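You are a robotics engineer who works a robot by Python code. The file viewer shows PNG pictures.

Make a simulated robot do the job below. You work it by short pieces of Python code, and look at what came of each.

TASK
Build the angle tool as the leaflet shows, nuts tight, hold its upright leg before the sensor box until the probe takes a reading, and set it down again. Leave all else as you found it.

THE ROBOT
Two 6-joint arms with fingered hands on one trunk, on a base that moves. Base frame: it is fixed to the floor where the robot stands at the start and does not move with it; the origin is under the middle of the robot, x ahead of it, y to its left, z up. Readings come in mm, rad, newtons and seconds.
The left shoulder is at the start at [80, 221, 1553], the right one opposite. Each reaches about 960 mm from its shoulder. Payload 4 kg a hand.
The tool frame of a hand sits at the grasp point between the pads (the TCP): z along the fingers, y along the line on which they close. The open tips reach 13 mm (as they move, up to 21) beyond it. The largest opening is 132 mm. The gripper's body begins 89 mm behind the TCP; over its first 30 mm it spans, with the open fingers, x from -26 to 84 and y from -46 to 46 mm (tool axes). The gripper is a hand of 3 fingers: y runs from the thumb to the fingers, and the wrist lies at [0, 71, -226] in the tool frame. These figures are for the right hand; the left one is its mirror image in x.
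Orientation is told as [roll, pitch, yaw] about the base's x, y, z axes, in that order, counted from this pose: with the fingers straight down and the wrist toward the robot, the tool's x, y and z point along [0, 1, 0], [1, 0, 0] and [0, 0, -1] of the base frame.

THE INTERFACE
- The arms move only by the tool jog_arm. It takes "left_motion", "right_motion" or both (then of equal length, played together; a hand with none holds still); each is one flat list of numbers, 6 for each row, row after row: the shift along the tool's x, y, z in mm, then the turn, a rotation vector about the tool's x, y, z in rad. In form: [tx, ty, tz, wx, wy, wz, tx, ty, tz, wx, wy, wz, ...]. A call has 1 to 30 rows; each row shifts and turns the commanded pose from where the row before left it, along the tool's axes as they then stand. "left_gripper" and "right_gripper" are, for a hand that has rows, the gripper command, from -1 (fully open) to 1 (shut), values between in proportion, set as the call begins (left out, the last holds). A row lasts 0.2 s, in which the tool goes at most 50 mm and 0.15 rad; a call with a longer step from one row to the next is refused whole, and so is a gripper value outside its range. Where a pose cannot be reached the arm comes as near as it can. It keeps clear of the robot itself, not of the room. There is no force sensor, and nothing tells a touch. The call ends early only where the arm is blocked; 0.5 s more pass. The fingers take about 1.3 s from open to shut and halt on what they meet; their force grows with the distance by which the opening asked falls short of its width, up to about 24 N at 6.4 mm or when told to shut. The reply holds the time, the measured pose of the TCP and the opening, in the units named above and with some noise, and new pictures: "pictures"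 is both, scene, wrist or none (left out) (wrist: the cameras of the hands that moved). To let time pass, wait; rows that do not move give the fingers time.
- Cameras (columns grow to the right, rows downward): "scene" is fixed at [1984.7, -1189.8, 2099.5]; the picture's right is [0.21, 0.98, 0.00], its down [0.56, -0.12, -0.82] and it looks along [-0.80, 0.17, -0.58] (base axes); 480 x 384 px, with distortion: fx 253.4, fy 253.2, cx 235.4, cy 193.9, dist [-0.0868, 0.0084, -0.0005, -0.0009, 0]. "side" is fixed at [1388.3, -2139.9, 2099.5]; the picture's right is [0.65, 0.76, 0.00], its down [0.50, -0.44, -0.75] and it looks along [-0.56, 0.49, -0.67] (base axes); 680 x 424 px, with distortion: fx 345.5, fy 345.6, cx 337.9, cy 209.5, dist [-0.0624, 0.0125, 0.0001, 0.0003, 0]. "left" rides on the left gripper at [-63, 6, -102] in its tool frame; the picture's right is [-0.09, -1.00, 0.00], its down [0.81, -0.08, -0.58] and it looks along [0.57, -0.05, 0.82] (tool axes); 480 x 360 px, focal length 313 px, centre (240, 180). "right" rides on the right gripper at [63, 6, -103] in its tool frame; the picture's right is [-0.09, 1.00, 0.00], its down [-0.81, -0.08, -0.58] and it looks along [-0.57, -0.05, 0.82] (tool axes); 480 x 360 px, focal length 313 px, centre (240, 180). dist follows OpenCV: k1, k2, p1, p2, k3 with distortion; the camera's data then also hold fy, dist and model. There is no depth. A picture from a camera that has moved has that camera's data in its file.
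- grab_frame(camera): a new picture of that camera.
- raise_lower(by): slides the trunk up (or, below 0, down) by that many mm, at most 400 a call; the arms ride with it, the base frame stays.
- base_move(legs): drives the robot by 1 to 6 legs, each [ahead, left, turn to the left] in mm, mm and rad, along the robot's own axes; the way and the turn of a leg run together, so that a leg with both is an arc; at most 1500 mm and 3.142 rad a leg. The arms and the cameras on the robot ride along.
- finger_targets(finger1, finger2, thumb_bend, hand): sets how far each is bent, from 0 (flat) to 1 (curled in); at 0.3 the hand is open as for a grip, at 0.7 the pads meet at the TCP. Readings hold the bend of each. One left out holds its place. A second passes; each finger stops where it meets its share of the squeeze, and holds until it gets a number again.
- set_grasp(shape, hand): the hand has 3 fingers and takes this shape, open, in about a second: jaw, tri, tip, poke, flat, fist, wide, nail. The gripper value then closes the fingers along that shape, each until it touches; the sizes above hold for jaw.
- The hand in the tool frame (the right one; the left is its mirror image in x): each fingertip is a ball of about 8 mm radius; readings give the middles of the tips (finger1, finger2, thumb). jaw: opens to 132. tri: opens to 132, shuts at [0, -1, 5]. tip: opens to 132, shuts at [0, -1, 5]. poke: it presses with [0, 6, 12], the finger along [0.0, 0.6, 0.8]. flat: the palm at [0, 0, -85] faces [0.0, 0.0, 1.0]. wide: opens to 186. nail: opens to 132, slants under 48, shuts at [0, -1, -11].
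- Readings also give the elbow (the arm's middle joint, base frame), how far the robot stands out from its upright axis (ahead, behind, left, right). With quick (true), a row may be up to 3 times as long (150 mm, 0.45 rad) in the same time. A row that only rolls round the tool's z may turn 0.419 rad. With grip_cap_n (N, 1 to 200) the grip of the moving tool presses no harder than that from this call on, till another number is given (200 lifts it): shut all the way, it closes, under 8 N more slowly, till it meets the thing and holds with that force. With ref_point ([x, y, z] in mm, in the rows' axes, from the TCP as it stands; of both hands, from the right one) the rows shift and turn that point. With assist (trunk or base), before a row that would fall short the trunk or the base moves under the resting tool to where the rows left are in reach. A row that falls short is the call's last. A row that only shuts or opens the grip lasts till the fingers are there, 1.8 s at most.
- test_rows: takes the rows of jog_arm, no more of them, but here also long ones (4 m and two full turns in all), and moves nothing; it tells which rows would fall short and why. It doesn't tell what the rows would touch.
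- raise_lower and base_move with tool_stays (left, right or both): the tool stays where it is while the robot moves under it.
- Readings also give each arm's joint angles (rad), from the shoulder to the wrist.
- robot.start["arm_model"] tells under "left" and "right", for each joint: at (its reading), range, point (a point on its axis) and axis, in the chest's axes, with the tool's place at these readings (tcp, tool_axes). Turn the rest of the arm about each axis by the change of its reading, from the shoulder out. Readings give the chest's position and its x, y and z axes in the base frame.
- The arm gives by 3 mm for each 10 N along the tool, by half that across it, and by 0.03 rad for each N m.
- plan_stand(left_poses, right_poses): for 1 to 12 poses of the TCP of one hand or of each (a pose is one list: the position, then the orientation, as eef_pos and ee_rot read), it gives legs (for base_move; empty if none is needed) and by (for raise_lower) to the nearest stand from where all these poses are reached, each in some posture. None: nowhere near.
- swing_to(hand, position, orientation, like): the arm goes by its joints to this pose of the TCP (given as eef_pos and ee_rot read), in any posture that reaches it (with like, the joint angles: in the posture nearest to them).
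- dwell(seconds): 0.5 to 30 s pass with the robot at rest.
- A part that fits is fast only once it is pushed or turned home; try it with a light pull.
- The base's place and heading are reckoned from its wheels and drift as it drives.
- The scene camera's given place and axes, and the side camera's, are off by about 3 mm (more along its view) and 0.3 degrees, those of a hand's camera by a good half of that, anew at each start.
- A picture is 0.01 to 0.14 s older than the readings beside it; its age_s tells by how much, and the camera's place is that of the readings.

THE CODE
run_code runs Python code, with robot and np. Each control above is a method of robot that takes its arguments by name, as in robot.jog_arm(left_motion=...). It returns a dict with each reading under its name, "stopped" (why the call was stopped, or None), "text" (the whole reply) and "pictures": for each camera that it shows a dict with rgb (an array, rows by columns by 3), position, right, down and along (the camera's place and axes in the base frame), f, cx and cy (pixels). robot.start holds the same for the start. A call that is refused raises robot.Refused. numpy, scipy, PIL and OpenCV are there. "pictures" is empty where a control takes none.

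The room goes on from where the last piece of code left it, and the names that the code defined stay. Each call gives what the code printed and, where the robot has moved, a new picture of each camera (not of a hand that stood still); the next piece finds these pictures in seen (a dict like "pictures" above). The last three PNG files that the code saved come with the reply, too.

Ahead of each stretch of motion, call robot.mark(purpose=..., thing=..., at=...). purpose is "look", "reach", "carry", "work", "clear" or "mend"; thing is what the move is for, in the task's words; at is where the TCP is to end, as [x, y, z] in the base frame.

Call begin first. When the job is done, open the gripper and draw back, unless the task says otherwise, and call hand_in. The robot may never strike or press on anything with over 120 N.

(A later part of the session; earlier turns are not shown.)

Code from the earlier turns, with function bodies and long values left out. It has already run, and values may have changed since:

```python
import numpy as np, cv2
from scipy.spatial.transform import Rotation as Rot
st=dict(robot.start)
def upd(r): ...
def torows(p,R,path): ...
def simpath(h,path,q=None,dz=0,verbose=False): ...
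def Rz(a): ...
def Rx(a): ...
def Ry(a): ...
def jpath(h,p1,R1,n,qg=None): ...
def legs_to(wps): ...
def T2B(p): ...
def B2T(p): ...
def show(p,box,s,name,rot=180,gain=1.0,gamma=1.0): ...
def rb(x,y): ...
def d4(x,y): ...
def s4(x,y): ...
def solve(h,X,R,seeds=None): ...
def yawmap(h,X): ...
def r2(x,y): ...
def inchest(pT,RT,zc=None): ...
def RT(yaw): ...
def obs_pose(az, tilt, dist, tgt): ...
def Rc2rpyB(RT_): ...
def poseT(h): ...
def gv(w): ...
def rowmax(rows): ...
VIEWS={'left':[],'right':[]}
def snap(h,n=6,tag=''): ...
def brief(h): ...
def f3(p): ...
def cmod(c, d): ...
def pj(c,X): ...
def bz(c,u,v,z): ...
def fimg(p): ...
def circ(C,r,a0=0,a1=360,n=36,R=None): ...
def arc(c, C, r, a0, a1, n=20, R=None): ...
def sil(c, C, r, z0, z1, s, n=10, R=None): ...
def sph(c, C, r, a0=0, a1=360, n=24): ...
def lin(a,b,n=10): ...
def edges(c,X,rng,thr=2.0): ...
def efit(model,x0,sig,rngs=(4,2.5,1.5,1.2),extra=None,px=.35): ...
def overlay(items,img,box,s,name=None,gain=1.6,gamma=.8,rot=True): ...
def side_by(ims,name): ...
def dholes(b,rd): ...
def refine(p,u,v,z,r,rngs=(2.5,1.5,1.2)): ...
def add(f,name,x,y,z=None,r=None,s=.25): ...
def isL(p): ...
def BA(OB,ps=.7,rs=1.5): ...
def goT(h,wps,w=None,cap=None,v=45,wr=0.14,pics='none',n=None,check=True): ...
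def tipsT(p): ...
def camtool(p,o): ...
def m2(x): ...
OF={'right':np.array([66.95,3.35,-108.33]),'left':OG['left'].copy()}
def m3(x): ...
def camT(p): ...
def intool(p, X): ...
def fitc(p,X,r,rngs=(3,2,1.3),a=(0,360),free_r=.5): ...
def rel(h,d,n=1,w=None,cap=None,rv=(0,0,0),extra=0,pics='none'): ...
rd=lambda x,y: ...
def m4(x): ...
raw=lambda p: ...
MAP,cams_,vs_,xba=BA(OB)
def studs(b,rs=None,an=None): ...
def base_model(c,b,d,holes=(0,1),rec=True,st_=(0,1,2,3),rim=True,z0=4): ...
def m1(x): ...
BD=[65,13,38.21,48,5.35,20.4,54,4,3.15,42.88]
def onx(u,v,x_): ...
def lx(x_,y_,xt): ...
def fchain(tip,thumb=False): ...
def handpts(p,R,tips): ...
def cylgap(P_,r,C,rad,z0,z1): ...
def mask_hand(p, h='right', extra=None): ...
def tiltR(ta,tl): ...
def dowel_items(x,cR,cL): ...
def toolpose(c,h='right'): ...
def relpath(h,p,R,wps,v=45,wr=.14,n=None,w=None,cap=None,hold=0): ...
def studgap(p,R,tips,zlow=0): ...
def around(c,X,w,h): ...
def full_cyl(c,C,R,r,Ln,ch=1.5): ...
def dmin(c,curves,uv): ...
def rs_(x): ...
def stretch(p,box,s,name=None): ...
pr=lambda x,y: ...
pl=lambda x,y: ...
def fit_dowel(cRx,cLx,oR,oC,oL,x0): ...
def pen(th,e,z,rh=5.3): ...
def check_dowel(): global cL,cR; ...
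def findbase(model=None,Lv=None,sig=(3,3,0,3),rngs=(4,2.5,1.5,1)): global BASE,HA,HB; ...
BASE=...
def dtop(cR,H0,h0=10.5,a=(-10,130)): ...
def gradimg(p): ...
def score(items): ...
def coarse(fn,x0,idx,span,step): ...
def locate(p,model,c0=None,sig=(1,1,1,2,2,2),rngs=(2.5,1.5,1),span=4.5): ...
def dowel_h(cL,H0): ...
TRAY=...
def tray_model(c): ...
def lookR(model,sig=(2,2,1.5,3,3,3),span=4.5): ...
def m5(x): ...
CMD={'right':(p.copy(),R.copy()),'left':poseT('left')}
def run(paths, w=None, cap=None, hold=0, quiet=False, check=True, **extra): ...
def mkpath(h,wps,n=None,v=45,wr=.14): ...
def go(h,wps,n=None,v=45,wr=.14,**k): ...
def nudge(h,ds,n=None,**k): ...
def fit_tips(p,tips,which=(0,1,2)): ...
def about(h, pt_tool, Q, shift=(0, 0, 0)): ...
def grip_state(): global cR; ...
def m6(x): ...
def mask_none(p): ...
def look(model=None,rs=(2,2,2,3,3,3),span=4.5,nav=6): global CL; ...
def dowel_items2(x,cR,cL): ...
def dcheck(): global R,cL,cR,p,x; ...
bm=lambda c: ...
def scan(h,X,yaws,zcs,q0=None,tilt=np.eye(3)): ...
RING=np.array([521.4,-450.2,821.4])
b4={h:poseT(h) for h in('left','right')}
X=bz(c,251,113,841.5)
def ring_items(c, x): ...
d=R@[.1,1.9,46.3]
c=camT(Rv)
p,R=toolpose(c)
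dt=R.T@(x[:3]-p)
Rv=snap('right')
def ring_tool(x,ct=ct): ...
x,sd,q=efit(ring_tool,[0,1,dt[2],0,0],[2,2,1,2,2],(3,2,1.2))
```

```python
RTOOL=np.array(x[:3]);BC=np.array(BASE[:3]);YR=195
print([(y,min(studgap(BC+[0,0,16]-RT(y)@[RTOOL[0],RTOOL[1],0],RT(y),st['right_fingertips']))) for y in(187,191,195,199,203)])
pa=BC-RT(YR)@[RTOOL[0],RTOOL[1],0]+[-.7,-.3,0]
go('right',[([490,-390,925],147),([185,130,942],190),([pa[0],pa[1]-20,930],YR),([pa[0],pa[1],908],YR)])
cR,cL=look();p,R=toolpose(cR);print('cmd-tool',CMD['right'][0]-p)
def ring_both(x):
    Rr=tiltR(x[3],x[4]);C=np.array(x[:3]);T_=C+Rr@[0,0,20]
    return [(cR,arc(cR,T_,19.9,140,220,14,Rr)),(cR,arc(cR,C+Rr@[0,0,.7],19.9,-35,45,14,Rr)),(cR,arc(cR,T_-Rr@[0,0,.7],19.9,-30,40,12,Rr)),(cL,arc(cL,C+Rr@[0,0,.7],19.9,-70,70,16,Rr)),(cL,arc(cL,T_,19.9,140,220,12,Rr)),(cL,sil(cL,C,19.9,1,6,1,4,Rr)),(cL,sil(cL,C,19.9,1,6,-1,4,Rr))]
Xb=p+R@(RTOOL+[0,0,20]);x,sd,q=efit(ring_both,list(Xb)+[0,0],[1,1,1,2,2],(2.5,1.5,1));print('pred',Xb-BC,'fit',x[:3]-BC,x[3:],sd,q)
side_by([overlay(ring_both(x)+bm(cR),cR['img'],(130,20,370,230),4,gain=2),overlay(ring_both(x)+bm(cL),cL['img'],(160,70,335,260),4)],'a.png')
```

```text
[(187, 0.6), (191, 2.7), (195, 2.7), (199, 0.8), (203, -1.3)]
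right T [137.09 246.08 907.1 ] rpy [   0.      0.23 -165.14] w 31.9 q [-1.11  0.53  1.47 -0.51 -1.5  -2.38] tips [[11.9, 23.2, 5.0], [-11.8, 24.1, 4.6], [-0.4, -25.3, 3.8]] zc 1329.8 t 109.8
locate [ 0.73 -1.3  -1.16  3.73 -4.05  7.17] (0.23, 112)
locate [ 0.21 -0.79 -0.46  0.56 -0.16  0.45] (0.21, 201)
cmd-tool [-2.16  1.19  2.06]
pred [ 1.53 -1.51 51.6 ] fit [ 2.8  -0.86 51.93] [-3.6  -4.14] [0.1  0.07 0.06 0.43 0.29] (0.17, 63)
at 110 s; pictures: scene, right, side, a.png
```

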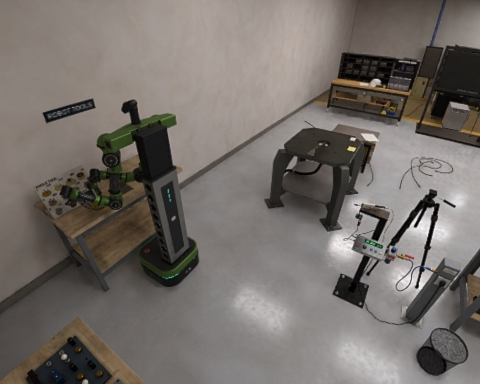

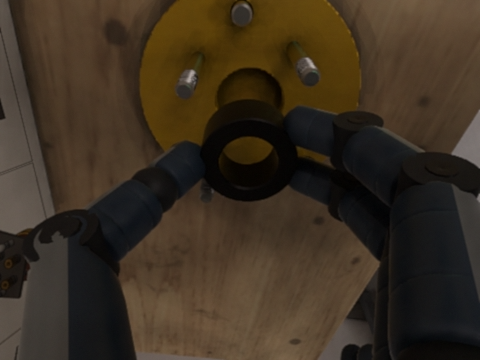

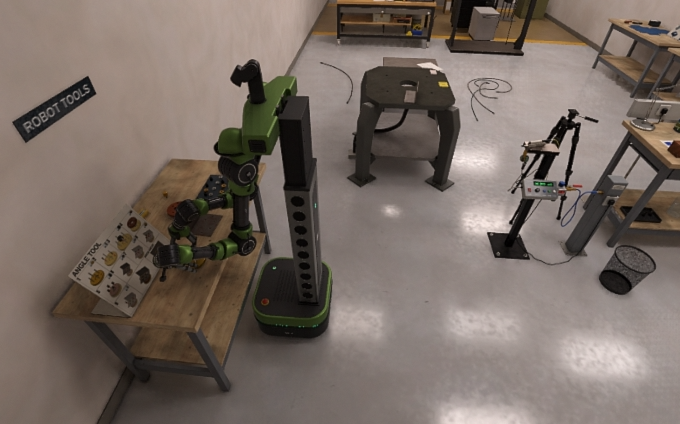

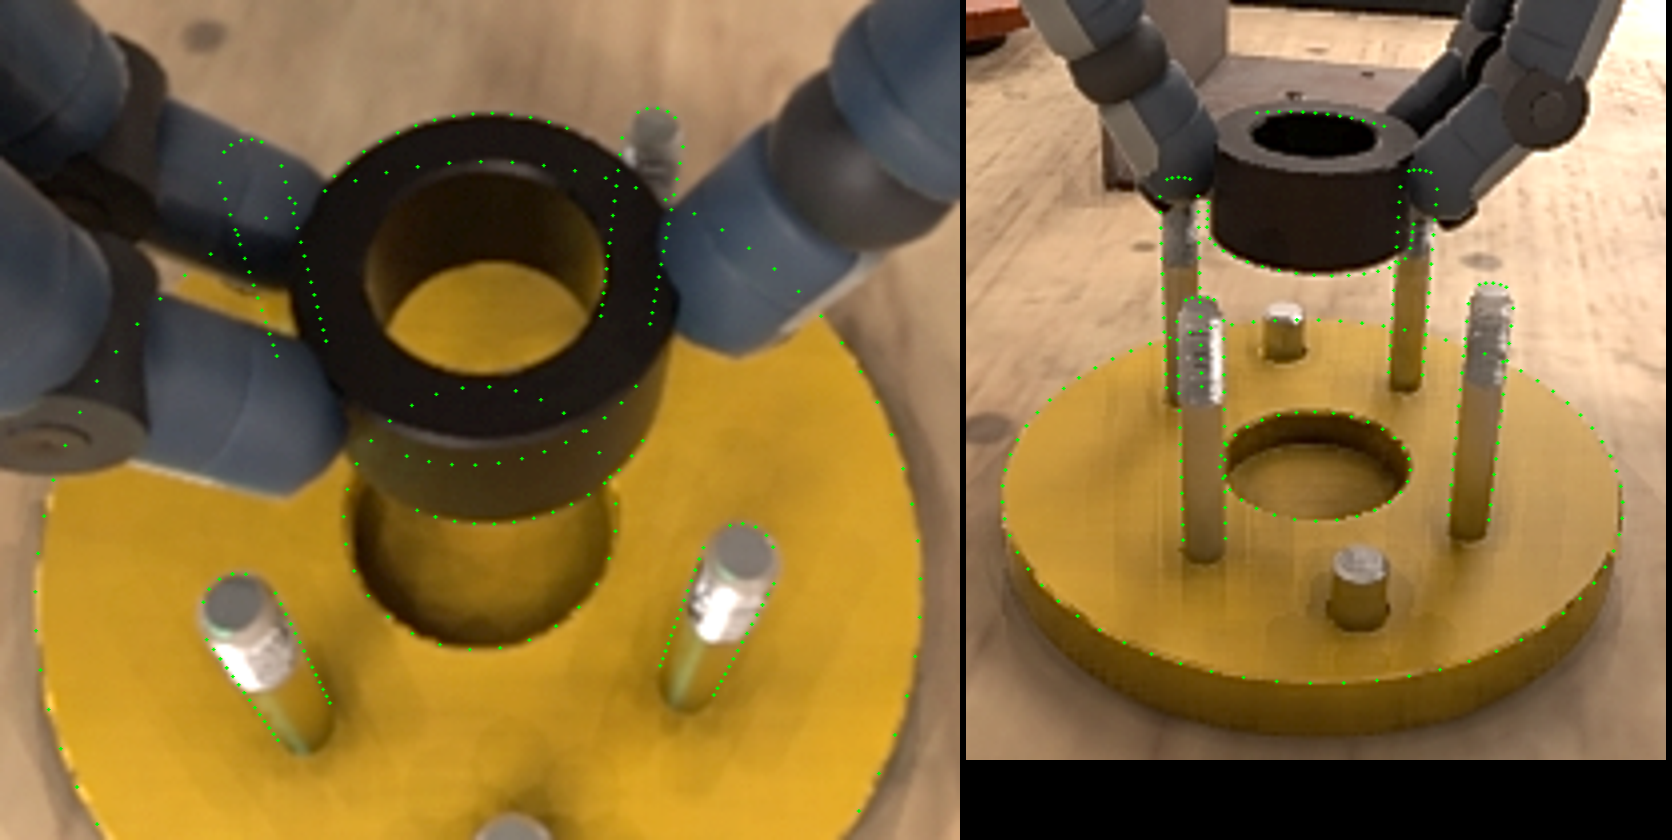

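```python
def ring_both(x):
    Rr=tiltR(x[3],x[4]);C=np.array(x[:3]);T_=C+Rr@[0,0,x[6]];rb=x[5]
    return [(cR,arc(cR,T_,19.6,140,220,14,Rr)),(cR,arc(cR,C+Rr@[0,0,.7],19.95,-35,45,14,Rr)),(cR,arc(cR,T_-Rr@[0,0,.5],rb,-50,50,12,Rr)),(cR,arc(cR,C+Rr@[0,0,.7],rb,135,225,12,Rr)),
            (cL,arc(cL,C+Rr@[0,0,.5],19.95,-80,70,16,Rr)),(cL,arc(cL,T_-Rr@[0,0,.4],19.8,-70,70,16,Rr)),(cL,arc(cL,T_,19.6,140,220,12,Rr)),(cL,circ(T_-Rr@[0,0,.3],rb+.5,n=24,R=Rr))]
x,sd,q=efit(ring_both,list(Xb+[.8,0,0])+[-1,0,12.3,20],[1,1,1,2,2,.5,.5],(2,1.5,1));print('fit',x[:3]-BC,x[3:],sd,q)
side_by([overlay(ring_both(x),cR['img'],(190,90,310,210),7,gain=2.2,gamma=.7),overlay(ring_both(x),cL['img'],around(cL,x[:3]+[0,0,10],40,30),10,gamma=.7)],'a.png')
```

```text
fit [ 2.58 -1.85 53.47] [-0.67 -0.37 12.01 19.95] [0.08 0.06 0.09 0.21 0.17 0.05 0.11] (0.19, 120)
at 110 s; pictures: a.png
```

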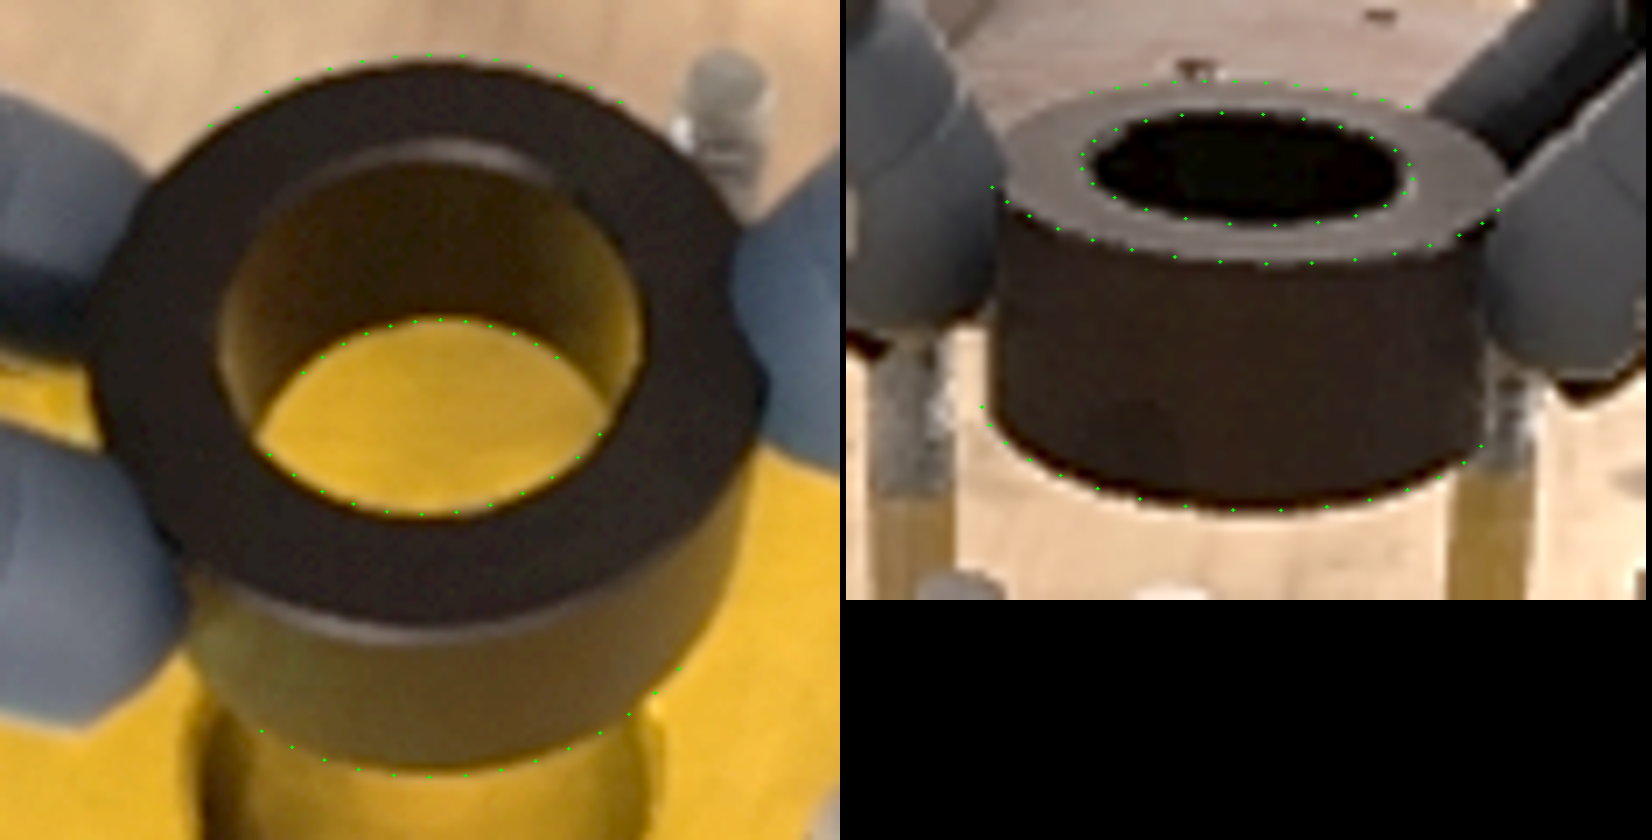

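```python
RF=R.T@(x[:3]-p);RB=x[5:].copy();ELOG=[]
d=BC+[0,0,2.5]-x[:3];pc,Rc_m=CMD['right'];R2c=Rz(np.radians(-1.3))@Rc_m
go('right',[(pc+[d[0],d[1],-8],R2c),(pc+d,R2c)],n=[1,3])
def rcheck():
    global cR,cL,x,p,R
    cR,cL=look(span=2.25);p,R=toolpose(cR);Xb=p+R@RF;ELOG.append((CMD['right'][0].copy(),p.copy()))
    x,sd,q=efit(ring_both,list(Xb)+[-.5,-.3]+list(RB),[1,1,1,1.5,1.5,0,0],(2,1.5,1));print('pred',Xb-BC,'fit',x[:3]-BC,x[3:5],q,'cmd-tool',CMD['right'][0]-p)
    it=ring_both(x)+[(c,circ(BC,20.4,n=40)) for c in(cR,cL)]
    side_by([overlay(it,cR['img'],(180,80,320,215),6,gain=2.2,gamma=.7),overlay(it,cL['img'],around(cL,BC+[0,0,10],45,38),10,gamma=.7)],'a.png')
bm=lambda c:base_model(c,BASE,BD,holes=(),rec=False)
rcheck()
```

```text
right T [136.52 246.35 856.5 ] rpy [   0.      0.17 -166.23] w 31.9 q [-1.12  0.5   1.36 -0.53 -1.4  -2.3 ] tips [[11.9, 23.2, 5.0], [-11.8, 24.1, 4.6], [-0.4, -25.3, 3.8]] zc 1329.8 t 111.1
locate [ 0.68 -1.17 -1.3   1.98 -0.74  4.31] (0.15, 126)
locate [ 0.01 -0.8  -0.61  0.12  0.61  0.16] (0.23, 125)
pred [ 1.54 -0.38  2.58] fit [ 1.69 -0.61  2.4 ] [-0.74 -0.57] (0.2, 86) cmd-tool [-3.76  1.6   1.99]
at 111 s; pictures: scene, right, side, a.png
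```

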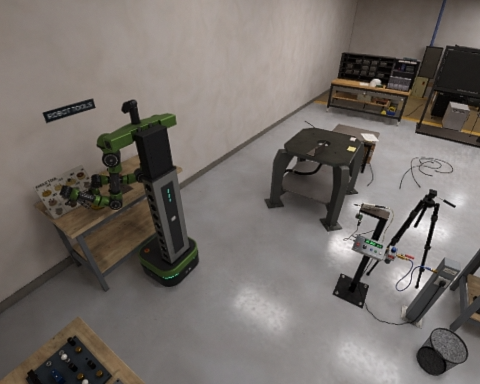

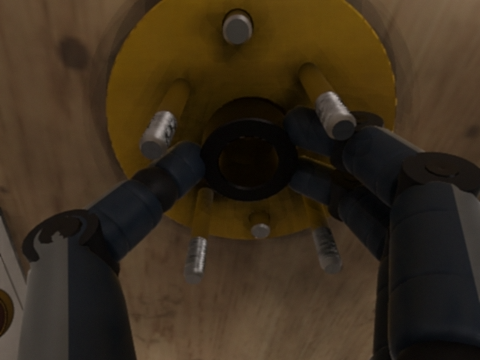

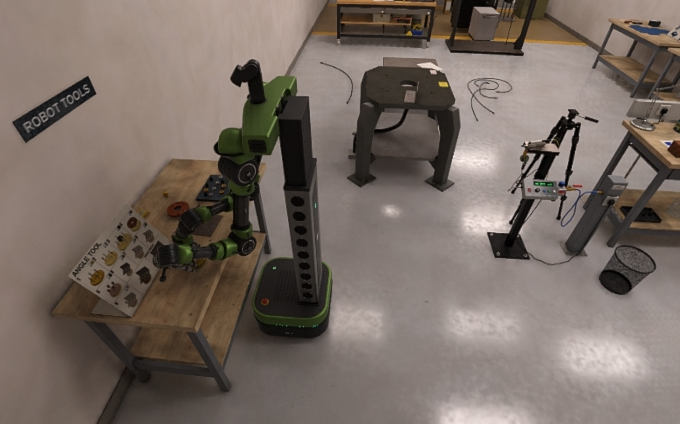

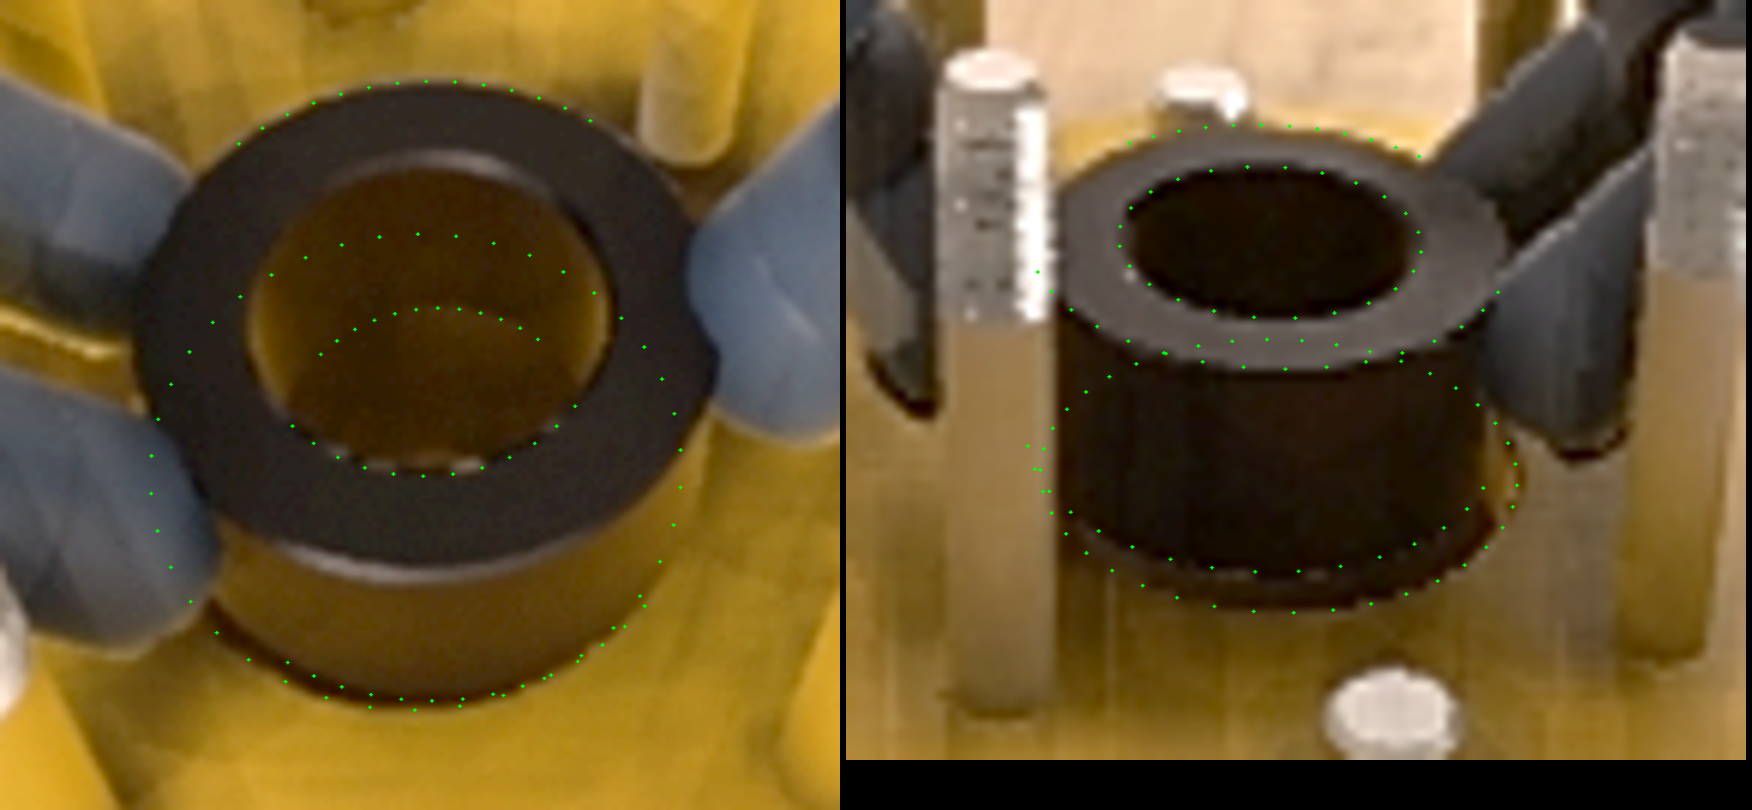

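```python
import inspect
brief('right'); brief('left')
print(st.keys())
```

```text
right T [136.52 246.35 856.5 ] rpy [   0.      0.17 -166.23] w 31.9 q [-1.12  0.5   1.36 -0.53 -1.4  -2.3 ] tips [[11.9, 23.2, 5.0], [-11.8, 24.1, 4.6], [-0.4, -25.3, 3.8]] zc 1329.8 t 111.1
left T [117.59 367.32 923.4 ] rpy [ 26.87   0.11 179.79] w 131.9 q [ 0.93  0.08  2.1   0.86 -1.88  2.79] tips [[-11.8, 74.0, 5.2], [11.8, 74.1, 5.1], [0.1, -75.2, 3.1]] zc 1329.8 t 111.1
dict_keys(['stopped', 'text', 'time', 'left_eef_pos', 'left_ee_rot', 'left_grip_width', 'left_shape', 'left_bend', 'left_fingertips', 'left_joint angles', 'left_elbow', 'right_eef_pos', 'right_ee_rot', 'right_grip_width', 'right_shape', 'right_bend', 'right_fingertips', 'right_joint angles', 'right_elbow', 'trunk travel left (down, up)', 'robot x, y, heading', 'stands out', 'chest position', 'chest axes', 'pictures', 'arm_model', "left joints allow a turn about the tool's z of", "right joints allow a turn about the tool's z of", 'cut short', 'stopped in leg 1'])
at 111 s; pictures: none, as the robot has not moved
```

```python
robot.mark(purpose='carry',thing='black ring',at=list(T2B(BC+[0,0,16])))
nudge('right',[[-1.7,.6,-0.6]],n=[2])
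rcheck()
```

```text
right T [134.26 246.45 855.8 ] rpy [  -0.11    0.17 -166.23] w 31.9 q [-1.12  0.5   1.36 -0.53 -1.4  -2.29] tips [[11.9, 23.2, 5.0], [-11.8, 24.1, 4.6], [-0.4, -25.3, 3.8]] zc 1329.8 t 111.8
locate [ 0.75 -0.49 -1.41  2.28 -1.44  5.04] (0.17, 130)
locate [ 0.13 -0.82 -0.65 -0.1   0.16  0.17] (0.22, 126)
pred [-0.11  0.35  2.02] fit [-0.01  0.15  1.87] [-0.62 -0.79] (0.2, 89) cmd-tool [-3.79  1.48  1.94]
at 112 s; pictures: scene, side, a.png
```

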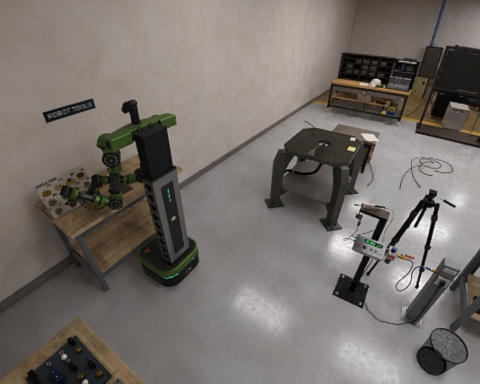

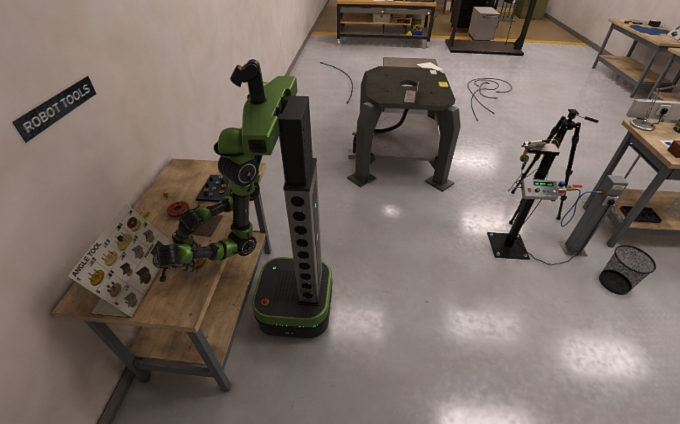

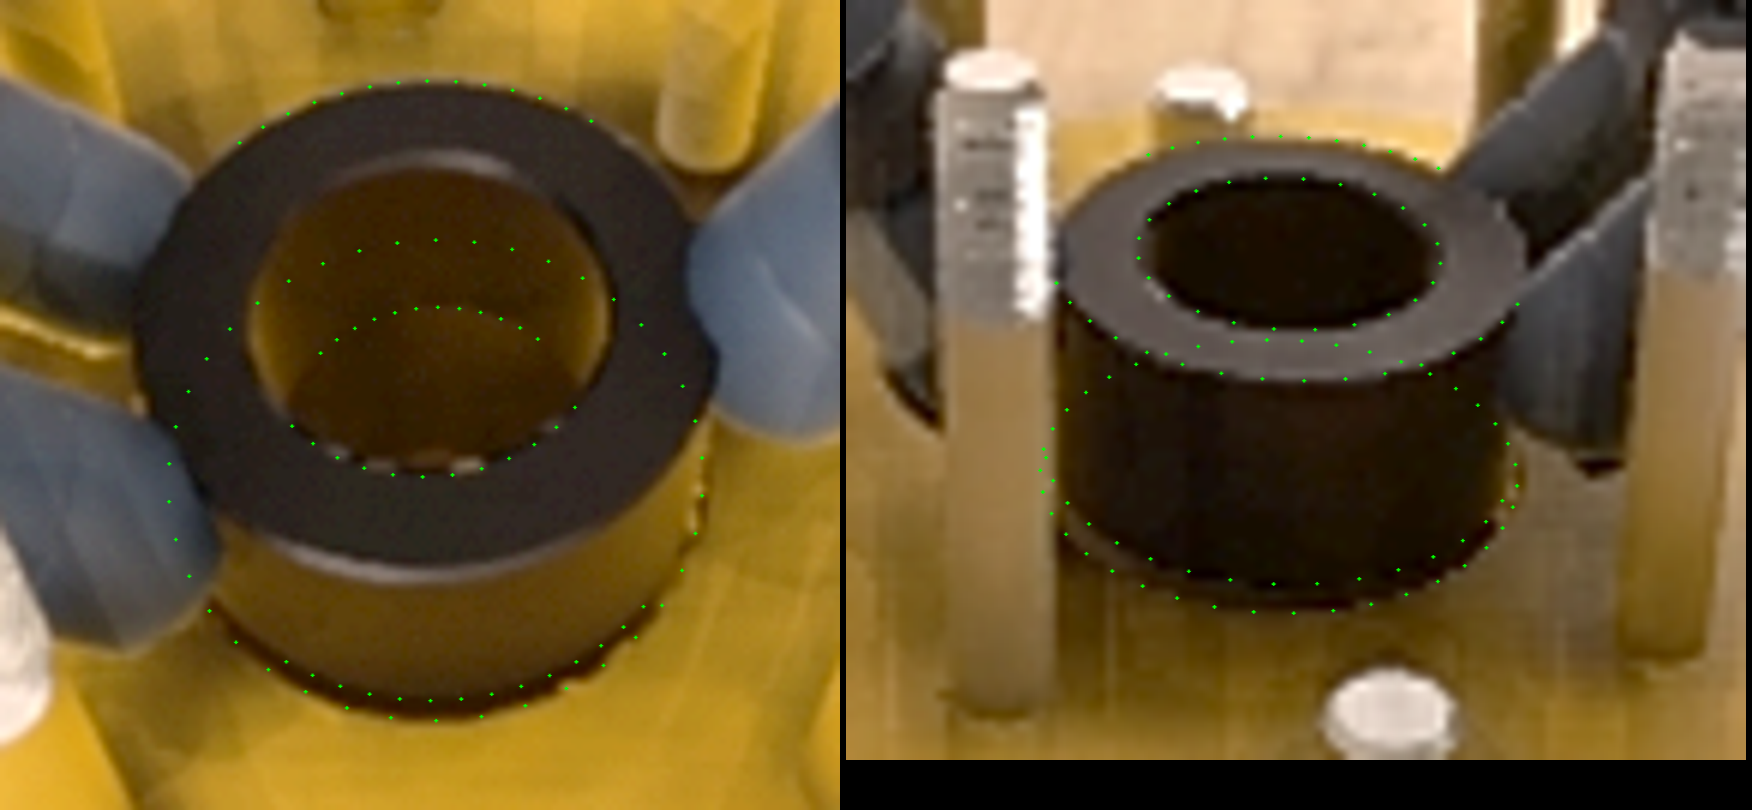

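```python
nudge('right',[[0,0,-8]],n=[3])
rcheck()
```

```text
right T [134.73 247.67 848.5 ] rpy [  -0.11    0.29 -166.23] w 31.7 q [-1.12  0.5   1.35 -0.53 -1.38 -2.28] tips [[11.9, 23.2, 5.0], [-11.8, 24.1, 4.6], [-0.4, -25.3, 3.8]] zc 1329.8 t 112.7
locate [ 0.34 -1.57 -1.16  2.43 -0.4   6.22] (0.15, 123)
locate [ 0.16 -0.99 -0.8  -0.35  0.26 -0.36] (0.2, 125)
pred [-0.58  0.39 -4.97] fit [-0.29  0.07 -4.93] [-0.4  -0.22] (0.22, 86) cmd-tool [-3.33  1.44  0.93]
at 113 s; pictures: scene, right, side, a.png
```

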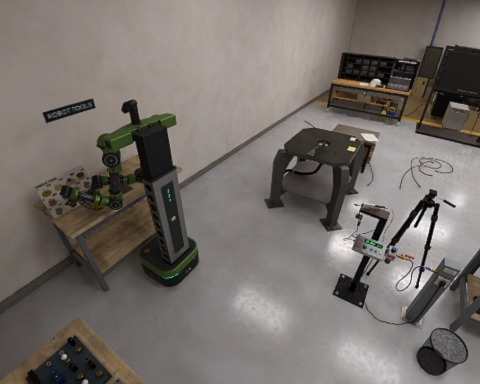

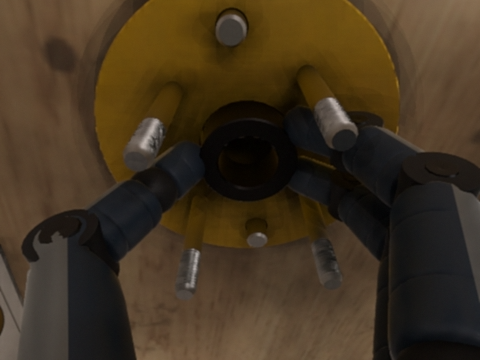

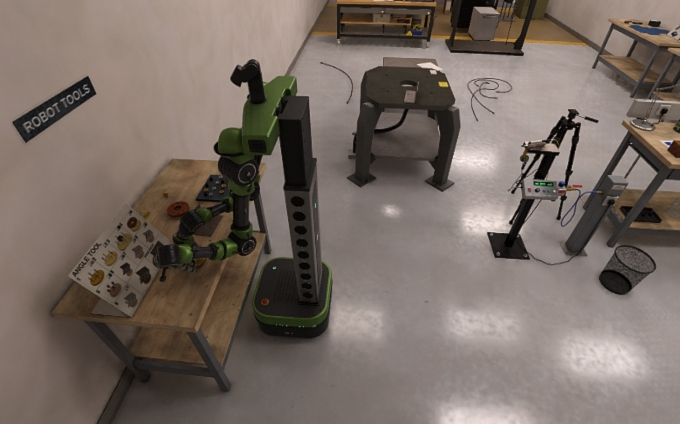

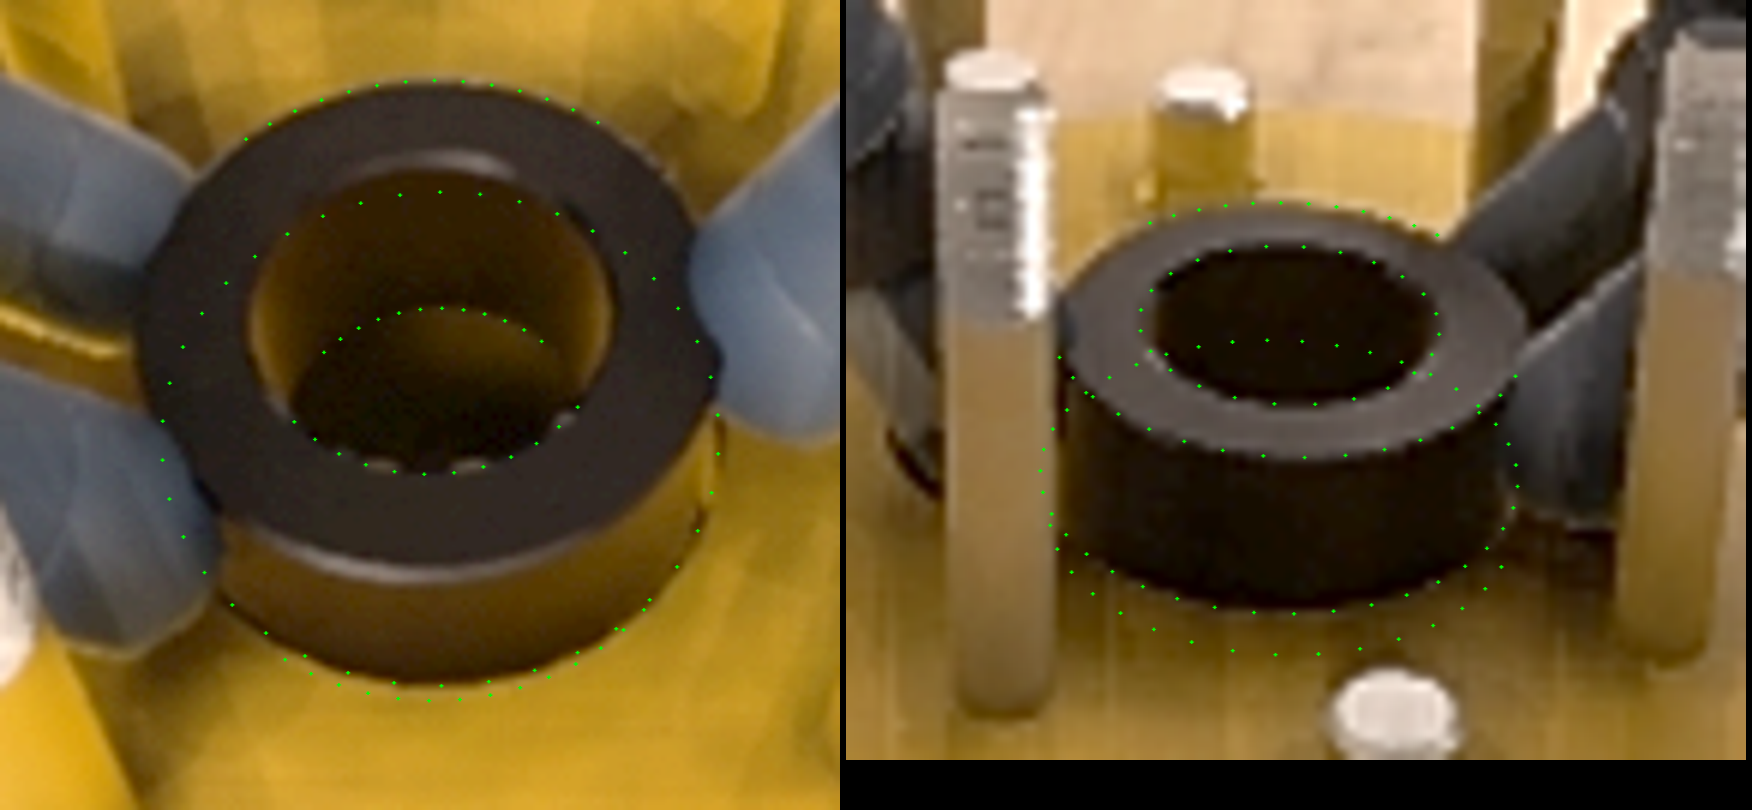

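```python
tips=np.array(st['right_fingertips'])
for dw in (0,4,6,8):
    t2=tips+np.array([[0,dw,0],[0,dw,0],[0,-dw,0]])
    print(dw,studgap(p,R,t2))
robot.mark(purpose='clear',thing='black ring',at=list(T2B(BC+[0,0,16])))
nudge('right',[[0,0,0.3]],n=[1],w=45,cap=200,hold=1)
cR,cL=look(span=2.25)
def ring_top(x):
    Rr=tiltR(x[3],x[4]);T_=np.array(x[:3]);rb=RB[0]
    return [(cR,arc(cR,T_,19.6,120,240,14,Rr)),(cR,arc(cR,T_-Rr@[0,0,.5],rb,-50,50,12,Rr)),
            (cL,arc(cL,T_-Rr@[0,0,.4],19.8,-70,70,16,Rr)),(cL,arc(cL,T_,19.6,140,220,12,Rr)),(cL,circ(T_-Rr@[0,0,.3],rb+.5,n=24,R=Rr))]
x0=coarse(ring_top,np.array(list(BC+[0,0,13])+[0,0]),(2,),(4,),(.5,));x,sd,q=efit(ring_top,x0,[1,1,2,1,1],(2,1.5,1));print(x[:3]-BC,x[3:],q,RB)
it=ring_top(x)
side_by([overlay(it,cR['img'],(180,80,320,215),6,gain=2.2,gamma=.7),overlay(it,cL['img'],around(cL,BC+[0,0,10],45,38),10,gamma=.7)],'a.png')
```

```text
0 [16.0, 15.7, 2.9, 5.2]
4 [16.3, 16.1, 3.1, 5.4]
6 [16.5, 16.4, 3.4, 5.8]
8 [16.9, 16.9, 4.0, 6.3]
right T [132.81 248.27 849.  ] rpy [  -0.11    0.17 -166.23] w 41.6 q [-1.12  0.5   1.35 -0.53 -1.38 -2.28] tips [[11.5, 28.6, 5.2], [-11.3, 27.8, 4.6], [-0.8, -29.5, 4.3]] zc 1329.8 t 114.5
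locate [ 2.3  -1.51 -1.75  2.61 -0.67  6.98] (0.12, 124)
locate [ 1.49 -0.69 -0.61 -0.31  0.29  0.61] (0.23, 138)
[-0.41 -0.43 11.54] [ 0.19 -0.88] (0.16, 69) [12.01 19.95]
at 115 s; pictures: scene, right, side, a.png
```

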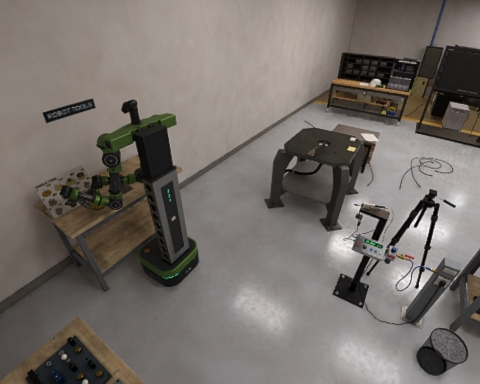

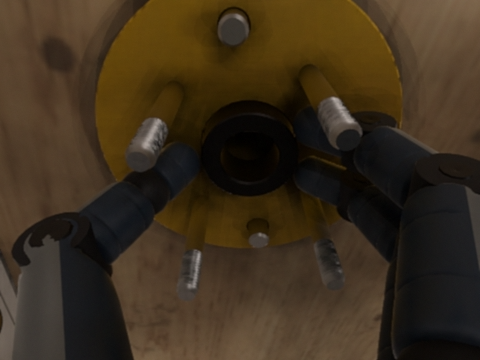

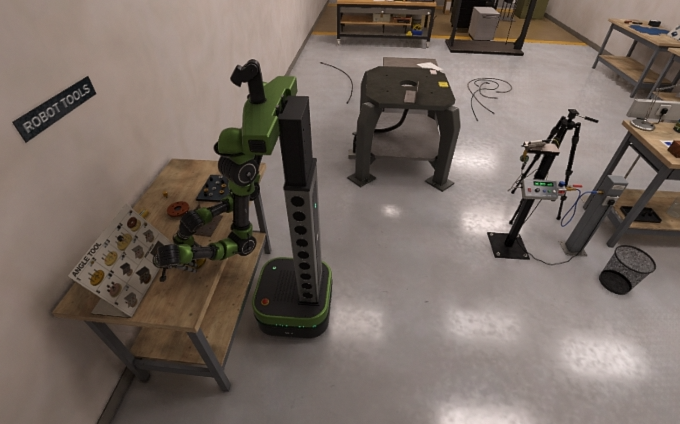

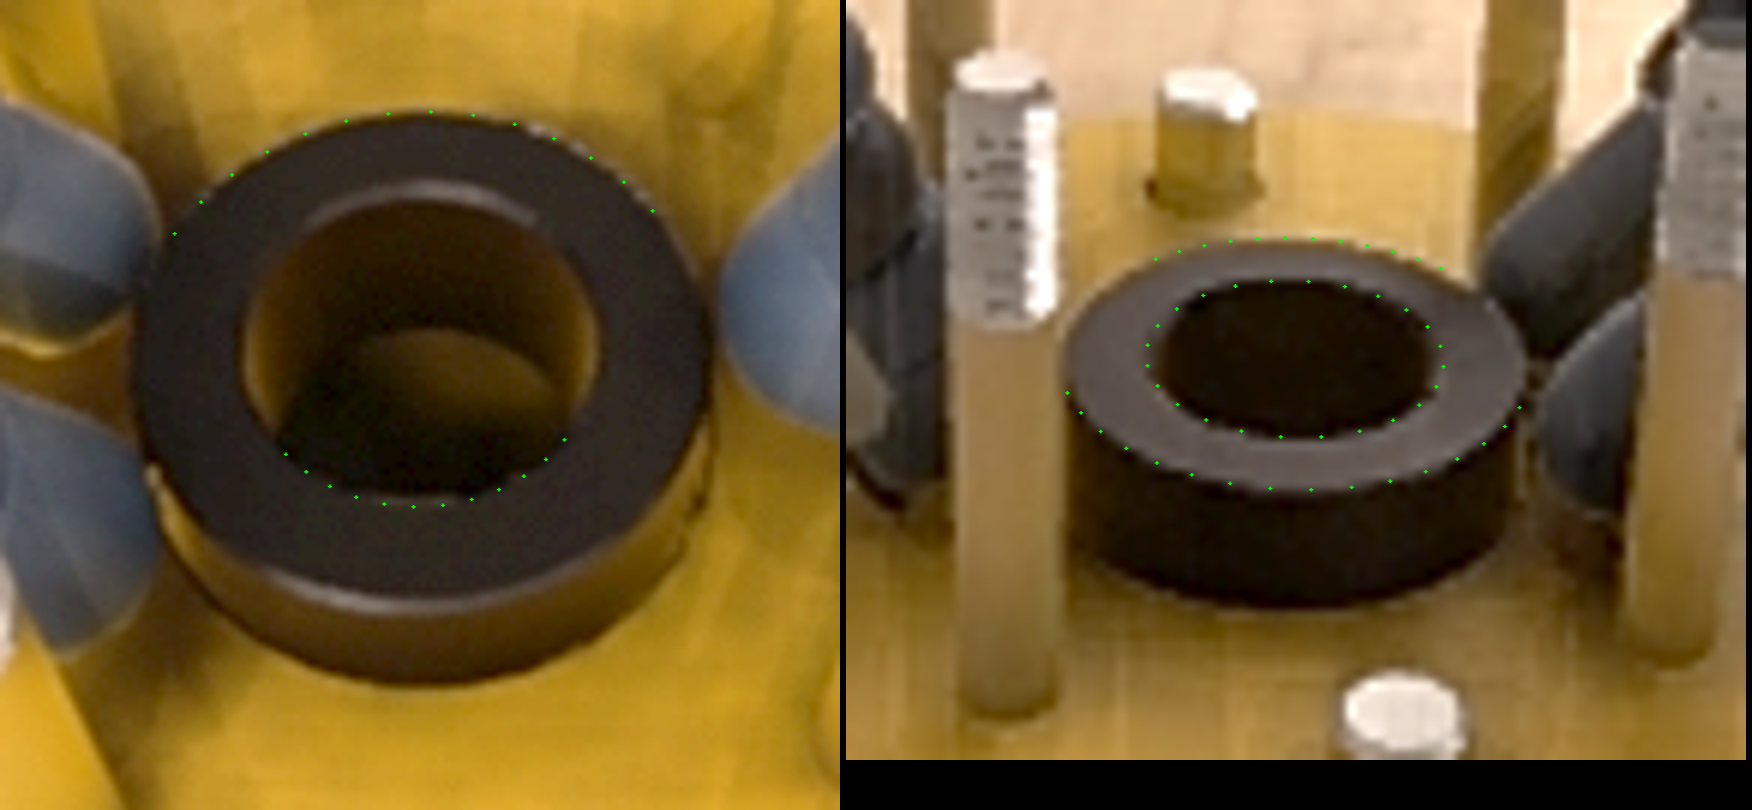

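```python
RD=np.array([351,-98,848.8])
for h in VIEWS:
    for i,p in enumerate(VIEWS[h]):
        c=p.get('cam') or camT(p)
        uv=pj(c,RD[None])[0]
        d=np.linalg.norm(RD-c['position']) if 'position' in c else None
        if 0<uv[0]<480 and 0<uv[1]<360: print(h,i,p.get('tag'),p['t'],uv,d,'cam' in p)
```

```text
left 0 obs high 25.6 [336.59 196.75] None False
left 1 obs 31.1 [345.13 266.14] None False
left 2 obs2 33.8 [345.23 266.37] None False
left 3  35.2 [345.21 266.39] None False
left 4  42.3 [345.08 265.59] None True
left 5  44.7 [345.16 265.79] None True
left 6  44.7 [345.25 266.3 ] None False
left 7  45.6 [345.15 265.85] None True
left 8  45.6 [345.23 266.29] None False
left 9  47.0 [345.16 265.81] None True
left 10  48.1 [345.25 265.51] None True
left 11  49.4 [345.09 265.17] None True
left 12  49.4 [345.35 265.54] None True
left 13  50.8 [345.09 265.17] None True
left 14  50.8 [345.28 265.44] None True
left 15  51.8 [345.09 265.17] None True
left 16  51.8 [345.27 265.38] None True
left 17  53.0 [345.09 265.17] None True
left 18  53.0 [345.09 265.17] None True
left 19  54.4 [345.09 265.17] None True
left 20  54.4 [345.2 265.4] None True
left 21  55.0 [345.32 265.28] None True
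left 22  56.8 [345.09 265.17] None True
left 23  56.8 [345.22 265.47] None True
left 24  65.8 [345.14 265.38] None False
left 25  72.9 [344.29 266.13] None False
left 26  83.4 [344.28 266.11] None False
left 27  87.2 [345.5  265.62] None True
left 28  88.4 [345.38 265.5 ] None True
left 29  89.2 [345.29 265.39] None True
left 30  90.4 [345.45 265.41] None True
left 31  93.5 [345.19 265.57] None True
left 32  109.8 [345.28 265.46] None True
left 33  111.1 [345.09 265.41] None True
left 34  111.8 [345.19 265.37] None True
left 35  112.7 [345.13 265.4 ] None True
left 36  114.5 [344.42 265.2 ] None True
right 0 tray high 28.7 [150.94 236.85] None False
right 1 dowel1 60 31.1 [120.24 334.18] None False
right 6 dowel1 up 38.8 [106.   347.24] None False
at 115 s; pictures: none, as the robot has not moved
```

```python
print(TRAY, MAP.keys() if hasattr(MAP,'keys') else MAP)
vs=[VIEWS['right'][0],VIEWS['left'][0],VIEWS['left'][25]]
cs=[p.get('cam') or camT(p) for p in vs]
print([c['o'] for c in cs])
side_by([overlay([],vs[0],around(cs[0],RD,75,65),6,gain=1.4),overlay([],vs[1],around(cs[1],RD,45,39),10,gain=1.2)],'a.png')
side_by([overlay([],vs[2],around(cs[2],RD,45,39),10,gain=1.2),overlay([],vs[0],(0,0,480,360),2,gain=1.4)],'b.png')
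```

```text
{'nut1': (array([ 147.25, -247.96,  852.5 ]), 13), 'nut2': (array([ 154.51, -306.43,  852.5 ]), 13), 'nut4': (array([ 247.46, -258.84,  852.3 ]), 13), 'w1': (array([ 205.  , -224.84,  849.6 ]), 11.6), 'w2': (array([ 204.94, -280.68,  849.4 ]), 11.6), 'w3': (array([ 204.42, -336.8 ,  849.3 ]), 11.6), 'hole1': (array([ 102.3, -223.7,  837.3]), 6.1)} dict_keys(['brass', 'dowel1', 'dowel2', 'h1', 'h2', 'h3', 'h4', 'h5', 'h6', 'holeA', 'nut1', 'nut2', 'nut4', 'redh1', 'redh2', 'ring', 'scrBL', 'scrFL', 'spotA', 'spotB', 'spotC', 'spotD', 'spotE', 'w1', 'w2', 'w3'])
[array([  66.01, -283.93, 1159.26]), array([ 115.72,  468.8 , 1127.99]), array([117.49, 469.  , 987.2 ])]
at 115 s; pictures: a.png, b.png
```

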